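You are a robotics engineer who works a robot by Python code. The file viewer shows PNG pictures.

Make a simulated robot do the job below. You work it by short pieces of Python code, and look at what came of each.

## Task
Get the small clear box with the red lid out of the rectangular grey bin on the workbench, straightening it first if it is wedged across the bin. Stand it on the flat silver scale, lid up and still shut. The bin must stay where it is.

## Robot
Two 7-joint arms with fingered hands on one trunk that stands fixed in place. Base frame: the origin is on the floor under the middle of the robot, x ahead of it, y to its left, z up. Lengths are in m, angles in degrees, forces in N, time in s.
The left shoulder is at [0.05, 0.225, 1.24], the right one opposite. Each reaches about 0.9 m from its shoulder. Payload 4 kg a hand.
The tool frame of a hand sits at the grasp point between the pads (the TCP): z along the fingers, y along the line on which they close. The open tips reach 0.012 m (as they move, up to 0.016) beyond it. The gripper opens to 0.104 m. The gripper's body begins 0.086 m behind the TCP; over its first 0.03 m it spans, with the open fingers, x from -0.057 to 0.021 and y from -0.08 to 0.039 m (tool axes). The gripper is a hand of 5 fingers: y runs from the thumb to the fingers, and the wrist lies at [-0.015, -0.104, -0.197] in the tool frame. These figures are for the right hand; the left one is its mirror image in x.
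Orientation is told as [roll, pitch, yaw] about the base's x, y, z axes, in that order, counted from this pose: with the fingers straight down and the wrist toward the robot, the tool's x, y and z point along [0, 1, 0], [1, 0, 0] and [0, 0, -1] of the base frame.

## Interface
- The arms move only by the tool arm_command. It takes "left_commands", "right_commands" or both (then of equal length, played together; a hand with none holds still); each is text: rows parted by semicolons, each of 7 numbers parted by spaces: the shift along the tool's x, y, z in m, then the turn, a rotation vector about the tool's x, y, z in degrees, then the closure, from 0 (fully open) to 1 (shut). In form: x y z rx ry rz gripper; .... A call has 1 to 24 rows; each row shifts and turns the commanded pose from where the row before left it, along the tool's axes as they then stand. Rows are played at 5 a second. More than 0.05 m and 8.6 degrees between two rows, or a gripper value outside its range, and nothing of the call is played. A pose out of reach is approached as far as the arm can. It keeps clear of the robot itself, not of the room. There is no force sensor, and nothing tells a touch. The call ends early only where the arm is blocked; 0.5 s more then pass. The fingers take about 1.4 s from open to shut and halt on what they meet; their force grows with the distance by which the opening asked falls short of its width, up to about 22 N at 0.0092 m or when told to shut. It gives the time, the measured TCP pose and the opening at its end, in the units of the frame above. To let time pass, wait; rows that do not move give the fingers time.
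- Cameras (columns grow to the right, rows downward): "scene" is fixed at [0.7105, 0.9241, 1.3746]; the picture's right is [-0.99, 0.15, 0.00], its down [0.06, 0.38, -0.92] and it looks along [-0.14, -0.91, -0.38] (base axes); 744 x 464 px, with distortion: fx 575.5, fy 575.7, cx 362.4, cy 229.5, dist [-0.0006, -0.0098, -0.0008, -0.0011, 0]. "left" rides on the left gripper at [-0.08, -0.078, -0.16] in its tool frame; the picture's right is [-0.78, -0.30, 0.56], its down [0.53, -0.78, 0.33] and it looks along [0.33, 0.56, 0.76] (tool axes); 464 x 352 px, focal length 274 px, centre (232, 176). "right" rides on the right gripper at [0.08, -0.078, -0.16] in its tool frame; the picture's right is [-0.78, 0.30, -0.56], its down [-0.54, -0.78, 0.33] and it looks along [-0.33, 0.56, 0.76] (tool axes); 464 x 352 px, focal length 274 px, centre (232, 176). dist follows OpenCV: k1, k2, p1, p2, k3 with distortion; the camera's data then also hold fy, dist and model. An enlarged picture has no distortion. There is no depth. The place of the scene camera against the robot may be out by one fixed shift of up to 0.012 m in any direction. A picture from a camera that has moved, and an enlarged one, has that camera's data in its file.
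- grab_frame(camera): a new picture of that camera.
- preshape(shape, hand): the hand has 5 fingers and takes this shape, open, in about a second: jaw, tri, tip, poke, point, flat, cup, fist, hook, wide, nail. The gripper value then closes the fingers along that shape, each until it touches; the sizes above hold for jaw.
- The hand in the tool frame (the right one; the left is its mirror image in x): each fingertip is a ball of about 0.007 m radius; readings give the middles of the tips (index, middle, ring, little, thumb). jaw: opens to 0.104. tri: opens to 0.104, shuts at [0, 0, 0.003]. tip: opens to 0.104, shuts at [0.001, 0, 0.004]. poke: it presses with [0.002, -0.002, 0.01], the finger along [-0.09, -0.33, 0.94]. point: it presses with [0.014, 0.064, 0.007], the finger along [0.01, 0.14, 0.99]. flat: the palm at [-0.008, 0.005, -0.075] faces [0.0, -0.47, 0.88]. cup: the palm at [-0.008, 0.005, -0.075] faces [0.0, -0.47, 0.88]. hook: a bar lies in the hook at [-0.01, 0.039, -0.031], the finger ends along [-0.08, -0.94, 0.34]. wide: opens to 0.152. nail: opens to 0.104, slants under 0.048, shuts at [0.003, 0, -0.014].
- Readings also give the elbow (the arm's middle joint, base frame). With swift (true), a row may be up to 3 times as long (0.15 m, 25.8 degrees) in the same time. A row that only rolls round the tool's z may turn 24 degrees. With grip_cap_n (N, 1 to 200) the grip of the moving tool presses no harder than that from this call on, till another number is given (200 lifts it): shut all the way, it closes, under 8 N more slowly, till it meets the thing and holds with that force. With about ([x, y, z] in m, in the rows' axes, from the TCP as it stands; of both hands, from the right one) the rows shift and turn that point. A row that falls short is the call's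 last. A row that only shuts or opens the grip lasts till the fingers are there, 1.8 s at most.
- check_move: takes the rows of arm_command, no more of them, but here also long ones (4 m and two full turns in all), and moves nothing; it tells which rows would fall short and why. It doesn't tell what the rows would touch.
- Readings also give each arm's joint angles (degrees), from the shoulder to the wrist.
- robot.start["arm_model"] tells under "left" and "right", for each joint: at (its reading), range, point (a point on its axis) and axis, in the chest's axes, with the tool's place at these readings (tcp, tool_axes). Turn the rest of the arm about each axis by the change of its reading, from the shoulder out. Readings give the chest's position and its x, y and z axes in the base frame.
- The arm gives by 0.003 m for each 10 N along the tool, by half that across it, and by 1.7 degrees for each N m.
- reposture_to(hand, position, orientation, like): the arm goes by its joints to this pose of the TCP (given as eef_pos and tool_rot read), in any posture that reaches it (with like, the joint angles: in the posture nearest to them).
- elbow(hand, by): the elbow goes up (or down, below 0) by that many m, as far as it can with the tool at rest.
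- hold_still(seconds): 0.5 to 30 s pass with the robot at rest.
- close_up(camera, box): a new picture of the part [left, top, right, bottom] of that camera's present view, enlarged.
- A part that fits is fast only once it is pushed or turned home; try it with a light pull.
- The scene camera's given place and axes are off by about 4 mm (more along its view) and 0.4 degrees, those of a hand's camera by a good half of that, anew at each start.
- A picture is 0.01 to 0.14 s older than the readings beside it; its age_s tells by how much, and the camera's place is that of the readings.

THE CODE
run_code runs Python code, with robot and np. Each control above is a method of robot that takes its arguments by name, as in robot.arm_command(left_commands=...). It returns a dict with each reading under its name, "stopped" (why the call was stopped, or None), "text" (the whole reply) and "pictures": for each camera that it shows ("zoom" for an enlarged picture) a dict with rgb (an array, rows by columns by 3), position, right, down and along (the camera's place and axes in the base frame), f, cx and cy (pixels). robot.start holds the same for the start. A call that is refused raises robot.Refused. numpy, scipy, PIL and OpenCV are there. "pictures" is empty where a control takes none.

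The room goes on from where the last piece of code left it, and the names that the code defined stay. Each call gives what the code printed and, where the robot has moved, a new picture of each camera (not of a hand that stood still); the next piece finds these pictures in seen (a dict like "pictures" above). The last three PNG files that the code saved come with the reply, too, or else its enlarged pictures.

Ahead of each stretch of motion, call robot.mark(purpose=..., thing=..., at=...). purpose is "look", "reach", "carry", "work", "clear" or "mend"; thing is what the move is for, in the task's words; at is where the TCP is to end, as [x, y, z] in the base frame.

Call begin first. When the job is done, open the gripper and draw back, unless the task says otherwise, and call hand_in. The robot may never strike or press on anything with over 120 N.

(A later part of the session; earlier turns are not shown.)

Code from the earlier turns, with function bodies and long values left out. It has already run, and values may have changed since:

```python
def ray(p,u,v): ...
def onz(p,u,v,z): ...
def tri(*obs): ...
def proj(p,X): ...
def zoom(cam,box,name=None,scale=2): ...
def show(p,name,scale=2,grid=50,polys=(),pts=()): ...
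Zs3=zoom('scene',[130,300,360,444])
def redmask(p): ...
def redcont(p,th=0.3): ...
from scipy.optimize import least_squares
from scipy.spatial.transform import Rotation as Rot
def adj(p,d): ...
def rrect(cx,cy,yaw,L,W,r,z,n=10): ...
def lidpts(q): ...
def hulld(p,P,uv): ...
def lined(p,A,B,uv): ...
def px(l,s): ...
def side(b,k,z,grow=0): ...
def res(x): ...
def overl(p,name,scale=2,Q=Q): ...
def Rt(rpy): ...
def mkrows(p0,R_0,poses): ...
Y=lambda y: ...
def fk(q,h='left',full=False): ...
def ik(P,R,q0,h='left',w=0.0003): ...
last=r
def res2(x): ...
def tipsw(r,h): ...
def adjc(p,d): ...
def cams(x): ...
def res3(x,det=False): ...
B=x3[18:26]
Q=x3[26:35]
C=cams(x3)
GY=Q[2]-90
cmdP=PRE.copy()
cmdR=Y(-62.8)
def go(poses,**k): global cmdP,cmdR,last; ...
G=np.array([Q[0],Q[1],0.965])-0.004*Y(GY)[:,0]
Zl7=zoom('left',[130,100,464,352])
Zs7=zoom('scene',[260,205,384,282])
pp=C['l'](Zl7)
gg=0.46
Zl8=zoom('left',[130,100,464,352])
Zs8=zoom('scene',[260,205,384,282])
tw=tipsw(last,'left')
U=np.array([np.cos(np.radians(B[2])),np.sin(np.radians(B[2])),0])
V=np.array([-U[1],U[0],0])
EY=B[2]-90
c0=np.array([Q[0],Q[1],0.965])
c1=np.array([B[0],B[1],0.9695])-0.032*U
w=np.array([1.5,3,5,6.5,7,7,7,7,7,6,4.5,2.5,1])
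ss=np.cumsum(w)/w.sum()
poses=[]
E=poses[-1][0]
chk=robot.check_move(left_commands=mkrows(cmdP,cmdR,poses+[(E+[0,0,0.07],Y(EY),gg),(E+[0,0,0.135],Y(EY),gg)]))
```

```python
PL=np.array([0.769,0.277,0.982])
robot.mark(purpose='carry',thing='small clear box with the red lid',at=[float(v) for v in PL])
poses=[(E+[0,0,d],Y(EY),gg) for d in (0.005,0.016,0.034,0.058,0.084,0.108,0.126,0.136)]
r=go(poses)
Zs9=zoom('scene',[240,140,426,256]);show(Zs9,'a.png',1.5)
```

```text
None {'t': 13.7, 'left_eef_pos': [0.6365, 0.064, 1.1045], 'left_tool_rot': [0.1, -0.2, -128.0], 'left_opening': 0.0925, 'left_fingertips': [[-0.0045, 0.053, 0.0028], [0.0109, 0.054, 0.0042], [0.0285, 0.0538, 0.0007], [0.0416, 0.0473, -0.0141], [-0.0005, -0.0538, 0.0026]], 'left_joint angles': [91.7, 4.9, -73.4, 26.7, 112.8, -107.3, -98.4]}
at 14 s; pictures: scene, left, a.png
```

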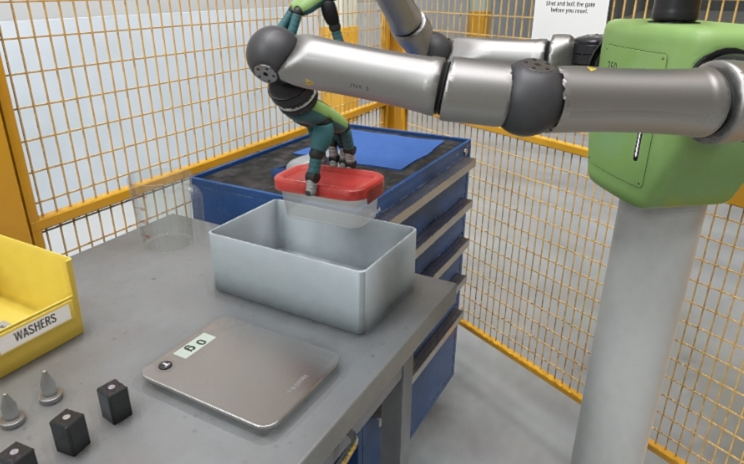

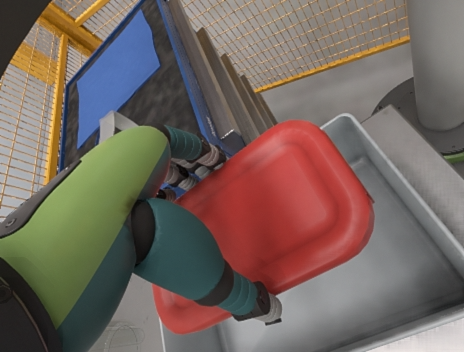

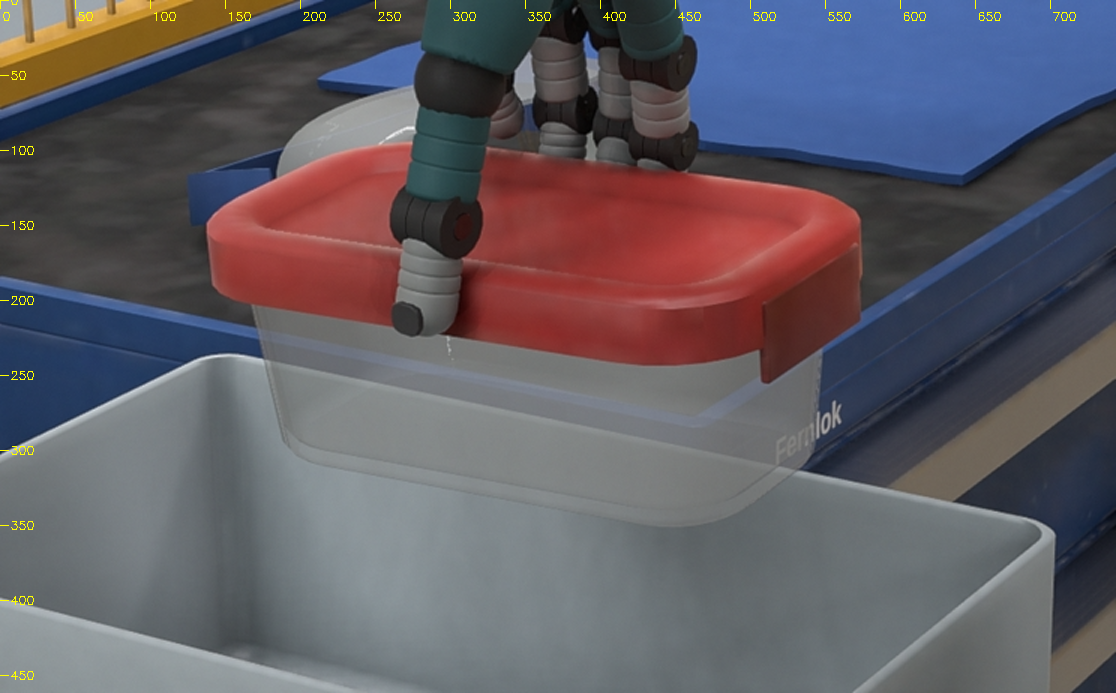

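```python
Pn=np.array(last['left_eef_pos']);Rn=Rt(last['left_tool_rot'])
Zl9=zoom('left',[130,100,464,352])
def lid_in_hand(t,Pn,Rn,P=None):
    P=lidpts(np.r_[0,0,0,Q[3:6],0,Q[7:9]]) if P is None else P
    P=P@Rot.from_rotvec(t[3:6]).as_matrix().T*[1,1,-1]+t[:3]
    return Pn+P@Rn.T
c9=redcont(Zs9,.42).astype(float);c9=c9[~((c9[:,0]>255)&(c9[:,0]<320))&~((c9[:,0]>500)&(c9[:,1]>175))][::12]
c10=redcont(Zl9,.52).astype(float);c10=c10[(c10[:,0]>205)&~((c10[:,0]>320)&(c10[:,1]<155))][::10]
def rr(t): 
    P=lid_in_hand(t,Pn,Rn)
    return np.r_[(hulld(C['s'](Zs9),P,c9)+.5)/Zs9['f']/0.001,(hulld(C['l'](Zl9),P,c10)+.5)/Zl9['f']/0.004]
st=least_squares(rr,np.r_[0.004,0,-0.005,0,0,0],x_scale=np.r_[[.001]*3,[.01]*3],loss='soft_l1');T=st.x;print(T[:3],np.degrees(T[3:]),st.cost)
pol=[(lid_in_hand(T,Pn,Rn,rrect(0,0,0,*Q[3:6],-Q[7])),(0,255,255)),(lid_in_hand(T,Pn,Rn,rrect(0,0,0,0.138,0.066,0.018,-0.067)),(255,255,0))]
show(C['s'](Zs9),'a.png',1.5,polys=pol)
sc=np.array([0.7795,0.2700]);print(B,Q)
SC=rrect(*sc,B[2],0.218,0.168,0.018,0.919)
show(C['s'](Zs3),'b.png',1.5,polys=[(SC,(0,255,0)),(rrect(*PL[:2],B[2]+90,0.138,0.066,0.018,0.919),(255,255,0))])
```

```text
[ 0.0041 -0.0007 -0.0051] [2.0539 2.7981 0.2333] 44.17582262330168
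[  0.6652   0.0414 -37.8627   0.2955   0.1855   1.0095   0.9017   0.0005] [ 0.665   0.0419 27.2777  0.1705  0.0973  0.0306  0.9724  0.0166  0.0036]
at 14 s; pictures: a.png, b.png
```

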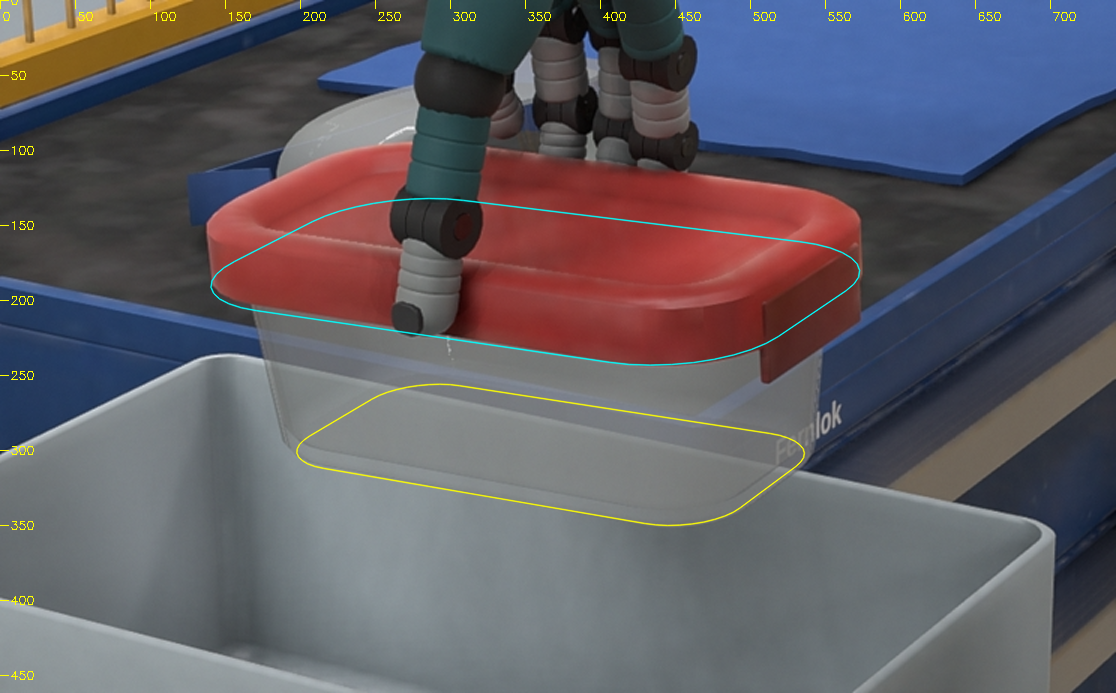

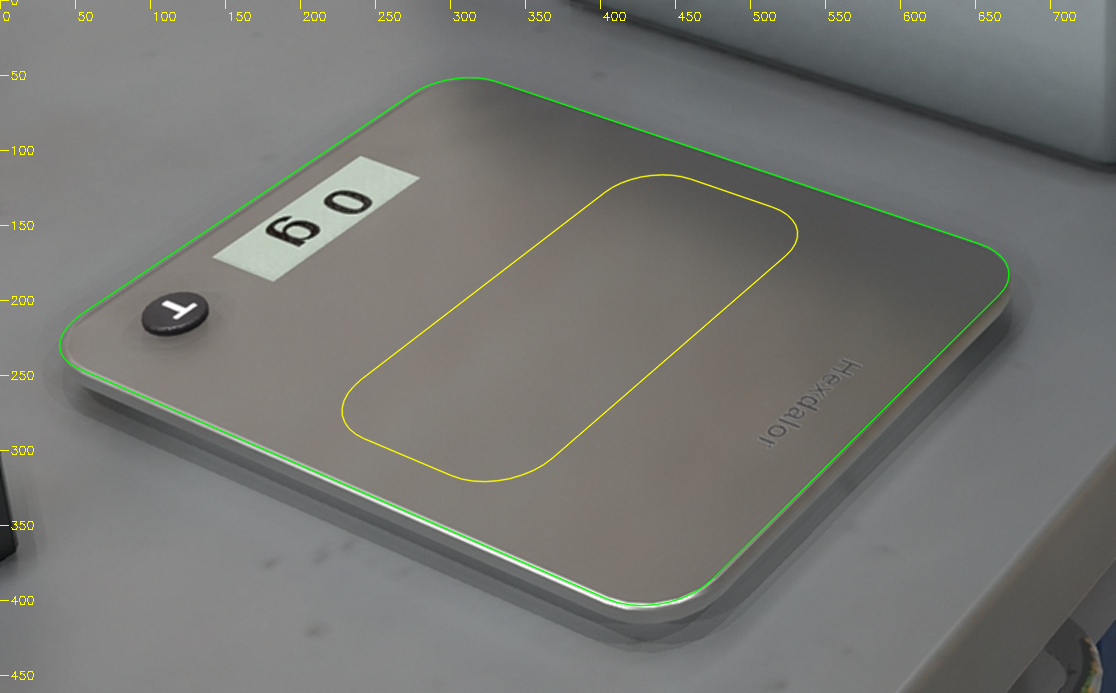

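```python
I3=np.eye(3)
bc=lid_in_hand(T,np.zeros(3),I3,np.array([[0,0,-0.067]]))[0]; dn=bc-T[:3];dn/=np.linalg.norm(dn);print(bc,dn)
ax=np.cross(dn,[0,0,1]);lev=ax/np.linalg.norm(ax)*np.arccos(dn[2])
FY=B[2]
RF=Y(FY)@Rot.from_rotvec(lev).as_matrix();print(RF@dn)
TB=np.array([0.7725,0.2755,0.919]);PF=TB-RF@bc;print(PF)
P1=cmdP.copy()
N=19;poses=[]
sm=lambda a:(lambda a:a*a*(3-2*a))(np.clip(a,0,1))
for i in range(1,N+1):
    sy=sm(i/16)*0.6+0.4*min(1,i/16);sp=sm(i/15);sz=sm((i-10.5)/(N-10.5))
    P=P1+(PF-P1)*sp;P[2]=P1[2]+(PF[2]+0.010-P1[2])*sz
    R=Y(EY+(FY-EY)*sy)@Rot.from_rotvec(lev*sp).as_matrix()
    poses.append((P,R,gg))
    body=np.vstack([lid_in_hand(T,P,R,rrect(0,0,0,0.145,0.072,0.018,-0.067)),lid_in_hand(T,P,R,rrect(0,0,0,*Q[3:6],-0.02))])
    print(i,P,round(EY+(FY-EY)*sy,1),'vgap %.3f zgap %.3f'%((body@V).min()-(np.r_[B[:2],0]@V+0.095),body[:,2].min()-B[5]))
chk=robot.check_move(left_commands=mkrows(cmdP,cmdR,poses+[(PF,RF,gg)]));print(chk['text'])
```

```text
[0.0008 0.0017 0.0617] [-0.0489  0.0357  0.9982]
[-0. -0. -1.]
[0.7706 0.2721 0.9806]
1 [0.6384 0.0661 1.1055] -125.0 vgap -0.143 zgap 0.030
2 [0.6432 0.0736 1.1055] -121.0 vgap -0.137 zgap 0.030
3 [0.6507 0.0852 1.1055] -116.1 vgap -0.128 zgap 0.030
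4 [0.6602 0.1001 1.1055] -110.4 vgap -0.114 zgap 0.031
5 [0.6714 0.1176 1.1055] -104.1 vgap -0.098 zgap 0.031
6 [0.6838 0.1369 1.1055] -97.3 vgap -0.080 zgap 0.031
7 [0.697  0.1574 1.1055] -90.1 vgap -0.060 zgap 0.032
8 [0.7103 0.1782 1.1055] -82.9 vgap -0.038 zgap 0.032
9 [0.7235 0.1987 1.1055] -75.6 vgap -0.017 zgap 0.033
10 [0.7359 0.218  1.1055] -68.4 vgap 0.004 zgap 0.033
11 [0.7471 0.2355 1.1044] -61.6 vgap 0.024 zgap 0.032
12 [0.7567 0.2504 1.096 ] -55.3 vgap 0.042 zgap 0.024
13 [0.7641 0.262  1.0815] -49.6 vgap 0.056 zgap 0.010
14 [0.7689 0.2695 1.0631] -44.7 vgap 0.066 zgap -0.008
15 [0.7706 0.2721 1.043 ] -40.7 vgap 0.070 zgap -0.028
16 [0.7706 0.2721 1.0235] -37.9 vgap 0.070 zgap -0.048
17 [0.7706 0.2721 1.0067] -37.9 vgap 0.070 zgap -0.064
18 [0.7706 0.2721 0.995 ] -37.9 vgap 0.070 zgap -0.076
19 [0.7706 0.2721 0.9906] -37.9 vgap 0.070 zgap -0.080
every row is in reach
left fingertips at the last pose, as now bent (base frame): [[0.809, 0.236, 0.975], [0.82, 0.248, 0.975], [0.83, 0.261, 0.979], [0.833, 0.276, 0.995], [0.728, 0.305, 0.979]]
at 14 s; pictures: scene
```

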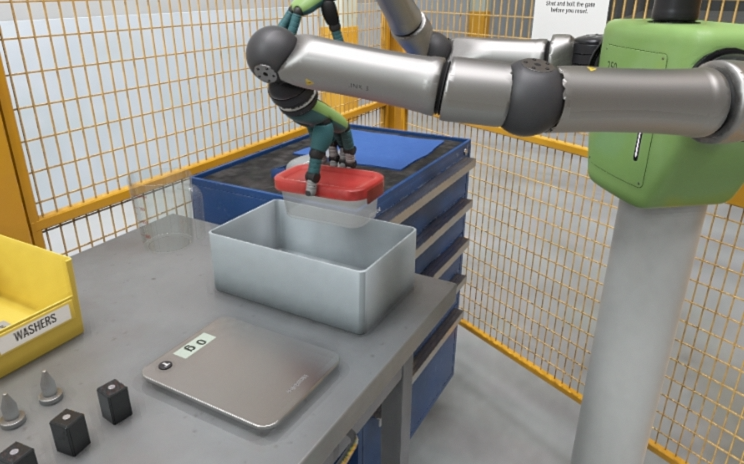

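```python
robot.mark(purpose='carry',thing='small clear box with the red lid',at=[round(float(v),4) for v in PF])
r=go(poses)
Zs10=zoom('scene',[130,270,360,440])
Pn=np.array(last['left_eef_pos']);Rn=Rt(last['left_tool_rot'])
pol=[(lid_in_hand(T,Pn,Rn,rrect(0,0,0,*Q[3:6],-Q[7])),(0,255,255)),(lid_in_hand(T,Pn,Rn,rrect(0,0,0,0.138,0.066,0.018,-0.067)),(255,255,0)),(SC,(0,255,0))]
show(C['s'](Zs10),'a.png',1.5,polys=pol)
```

```text
None {'t': 17.7, 'left_eef_pos': [0.7705, 0.2729, 0.9906], 'left_tool_rot': [2.7, 1.9, -37.9], 'left_opening': 0.0934, 'left_fingertips': [[-0.0064, 0.0529, 0.0051], [0.0109, 0.054, 0.0042], [0.0285, 0.0538, 0.0007], [0.0416, 0.0473, -0.0141], [0.0006, -0.0546, 0.0031]], 'left_joint angles': [83.4, 27.4, -82.2, 36.5, 99.9, -56.8, -35.5]}
at 18 s; pictures: scene, left, a.png
```

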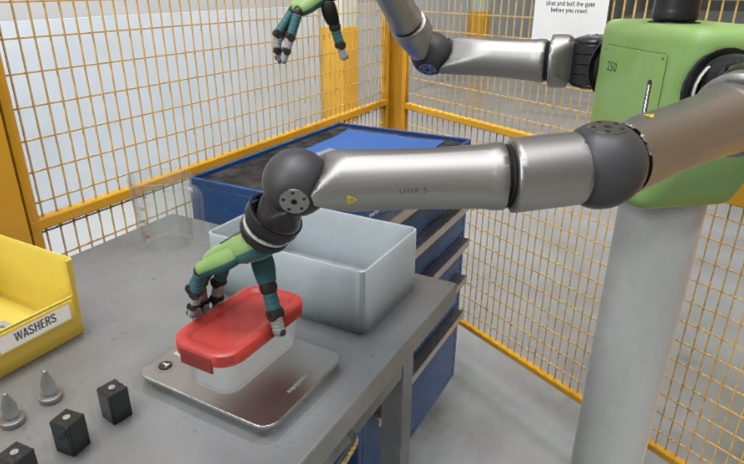

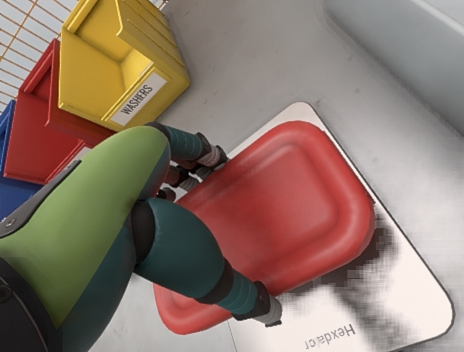

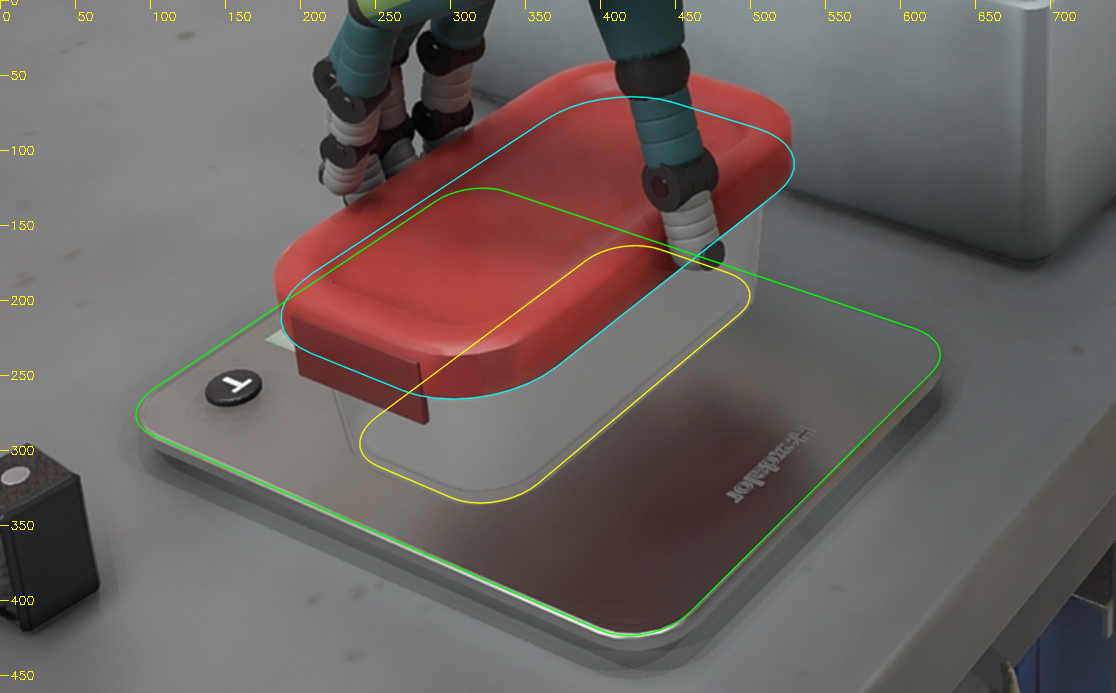

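```python
r=go([(PF+[0,0,d],RF,gg) for d in (0.006,0.003,0.0005,-0.0015)])
Zs11=zoom('scene',[130,270,360,440])
Pn=np.array(last['left_eef_pos']);Rn=Rt(last['left_tool_rot'])
pol=[(lid_in_hand(T,Pn,Rn,rrect(0,0,0,*Q[3:6],-Q[7])),(0,255,255)),(rrect(*TB[:2],B[2]+90,0.138,0.066,0.018,0.919),(255,255,0))]
show(C['s'](Zs11),'a.png',1.5,polys=pol);print(cmdP)
Zr11=zoom('right',[0,0,110,83]);show(Zr11,'b.png',1.5)
```

```text
None {'t': 18.7, 'left_eef_pos': [0.7697, 0.271, 0.9802], 'left_tool_rot': [2.8, 1.8, -37.9], 'left_opening': 0.093, 'left_fingertips': [[-0.0064, 0.0529, 0.0051], [0.0109, 0.054, 0.0042], [0.0285, 0.0538, 0.0007], [0.0416, 0.0473, -0.0141], [0.0006, -0.0546, 0.0031]], 'left_joint angles': [82.3, 27.2, -81.8, 36.3, 99.7, -55.9, -35.9]}
[0.7706 0.2721 0.9791]
at 19 s; pictures: scene, left, a.png, b.png
```

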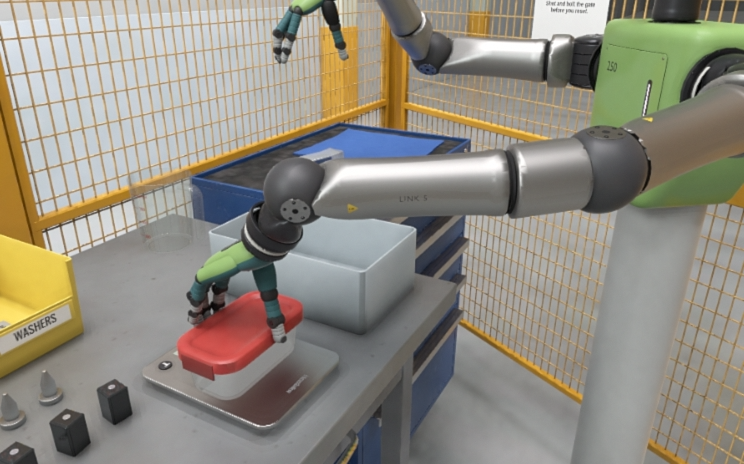

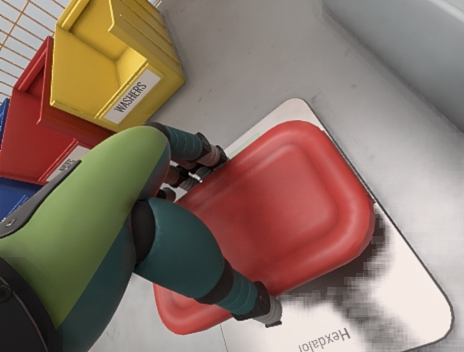

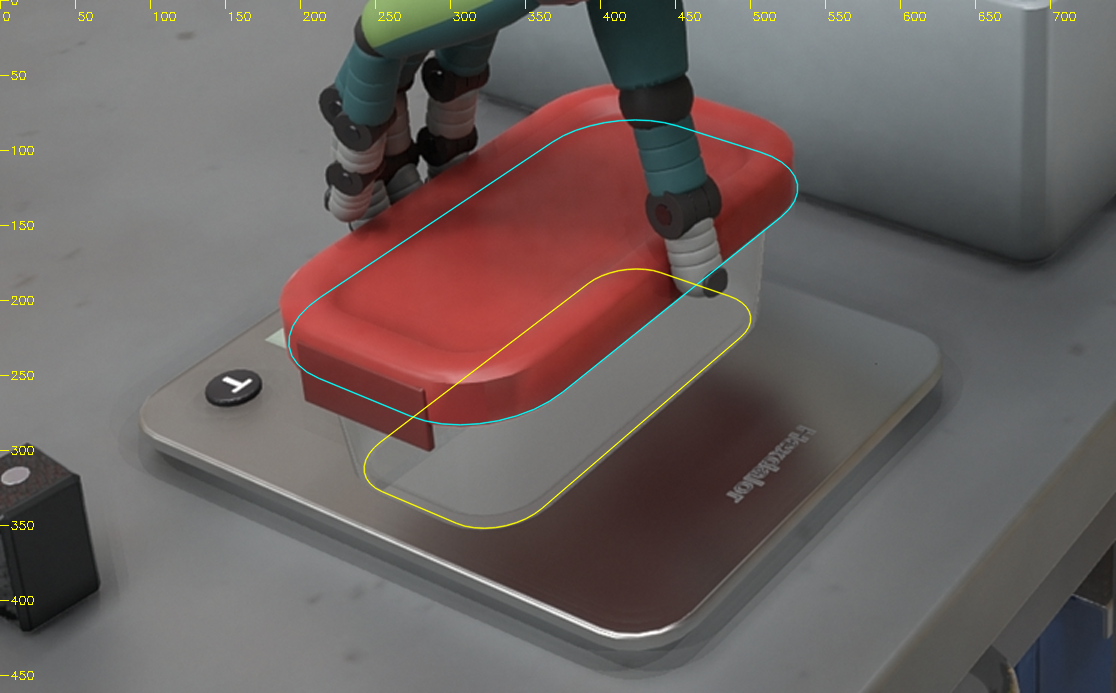

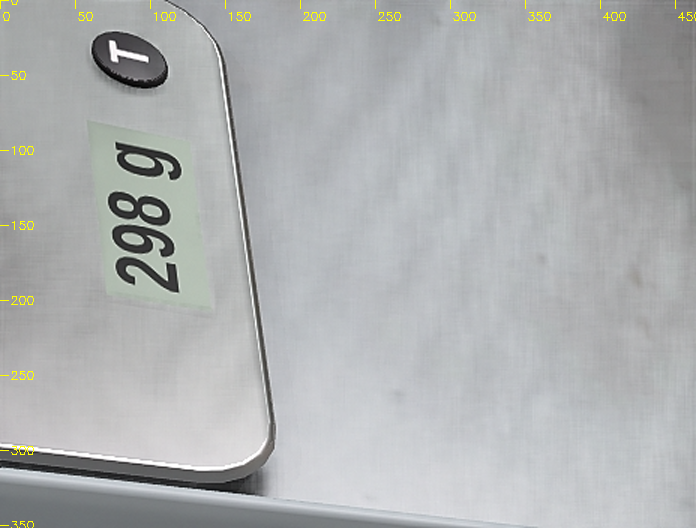

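```python
Pc=cmdP.copy();END=Pc+[-0.06,0.0,0.16]
robot.mark(purpose='clear',thing='small clear box with the red lid',at=[round(float(v),4) for v in END])
poses=[(Pc,RF,0.3),(Pc,RF,0.12)]+[(Pc+d,RF,0.0) for d in np.array([[0,0,0.008],[0,0,0.028],[-0.004,0,0.06],[-0.018,0,0.097],[-0.038,0,0.13],[-0.054,0,0.152],[-0.06,0,0.16]])]
r=go(poses)
Zs12=zoom('scene',[120,180,440,440]);show(C['s'](Zs12),'a.png',1.5,polys=[(rrect(*B[:5],0.008,B[5]),(0,255,0))])
Zs13=zoom('scene',[130,270,360,440]);show(Zs13,'b.png',1.5)
Zr12=zoom('right',[0,0,110,83]);show(Zr12,'c.png',1.5)
```

```text
None {'t': 22.0, 'left_eef_pos': [0.711, 0.2719, 1.1374], 'left_tool_rot': [2.8, 1.9, -37.9], 'left_opening': 0.1516, 'left_fingertips': [[-0.0052, 0.0826, -0.015], [0.0118, 0.0829, -0.0128], [0.028, 0.0831, -0.018], [0.0457, 0.0754, -0.0356], [-0.0001, -0.0829, -0.0158]], 'left_joint angles': [97.1, 40.3, -85.0, 61.4, 98.2, -66.6, -18.4]}
at 22 s; pictures: scene, left, a.png, b.png, c.png
```

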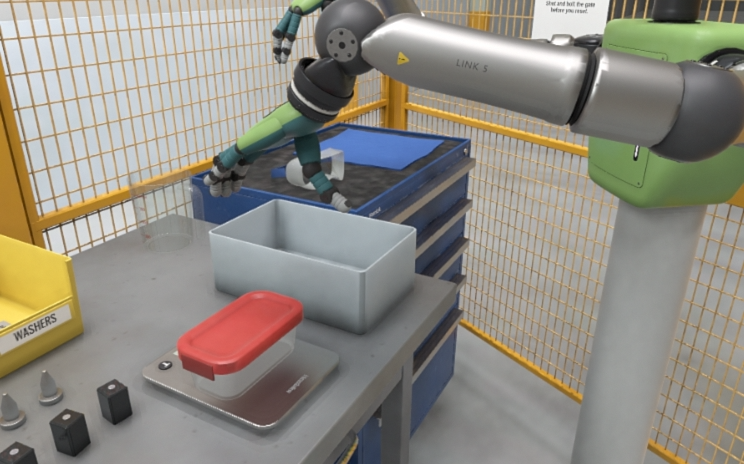

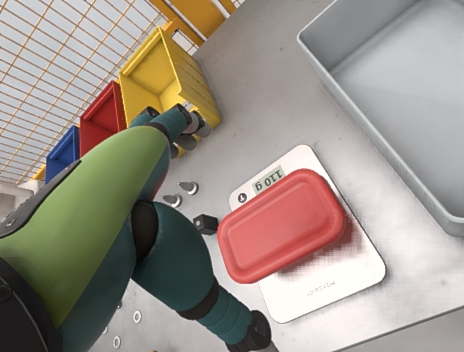

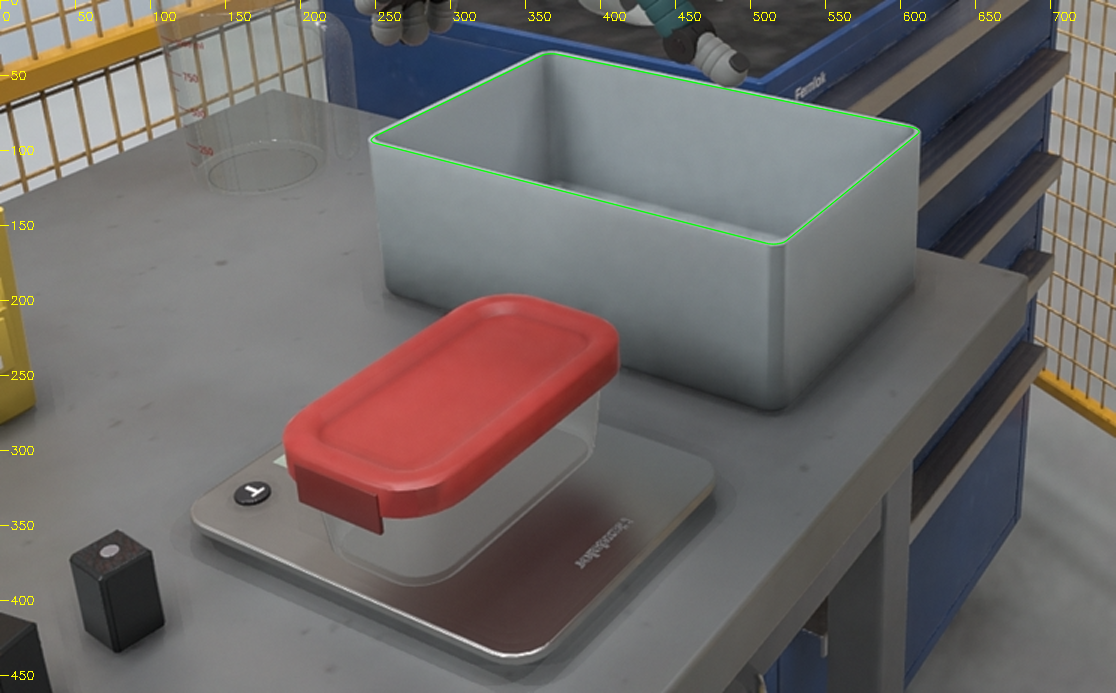

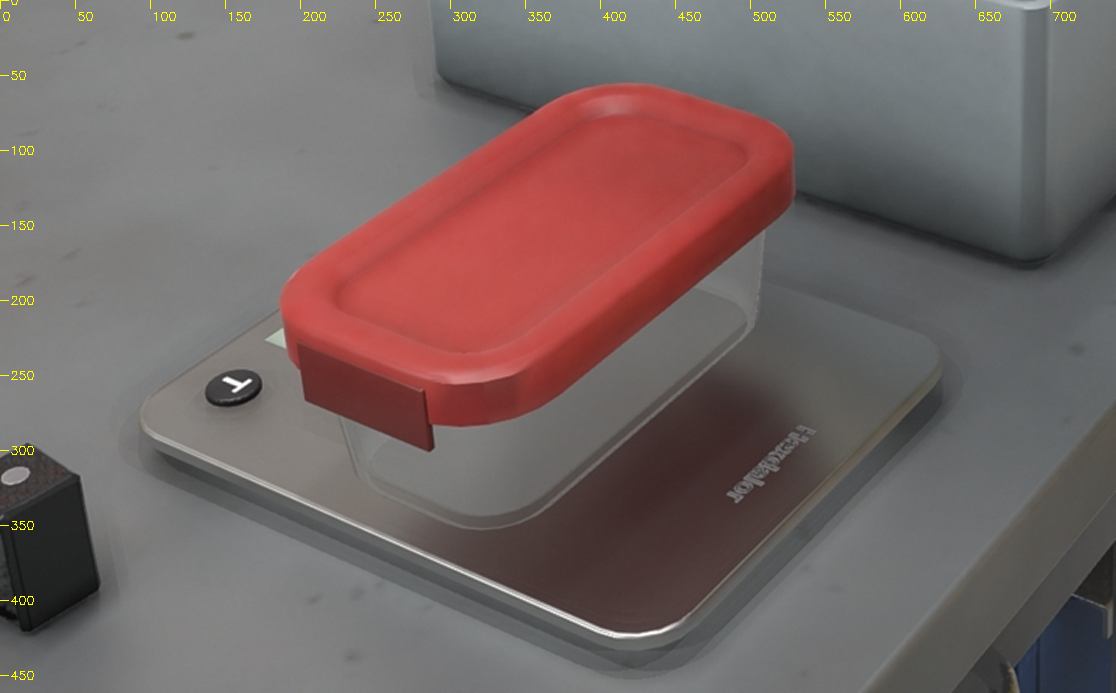

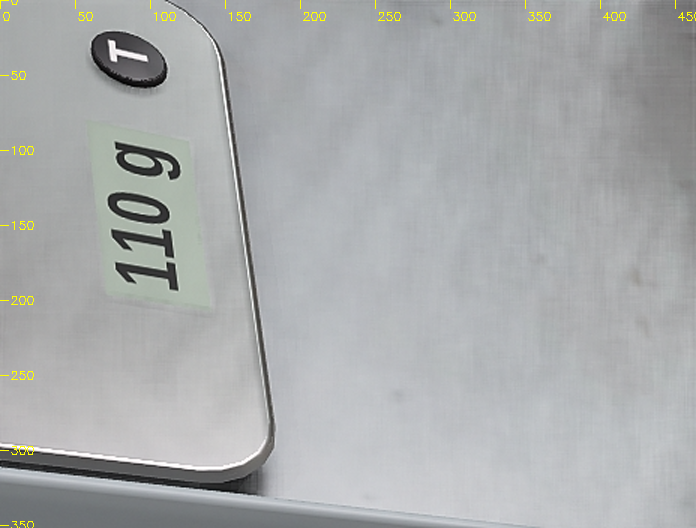

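Request:
hand_in()

```text
Handed in.
```

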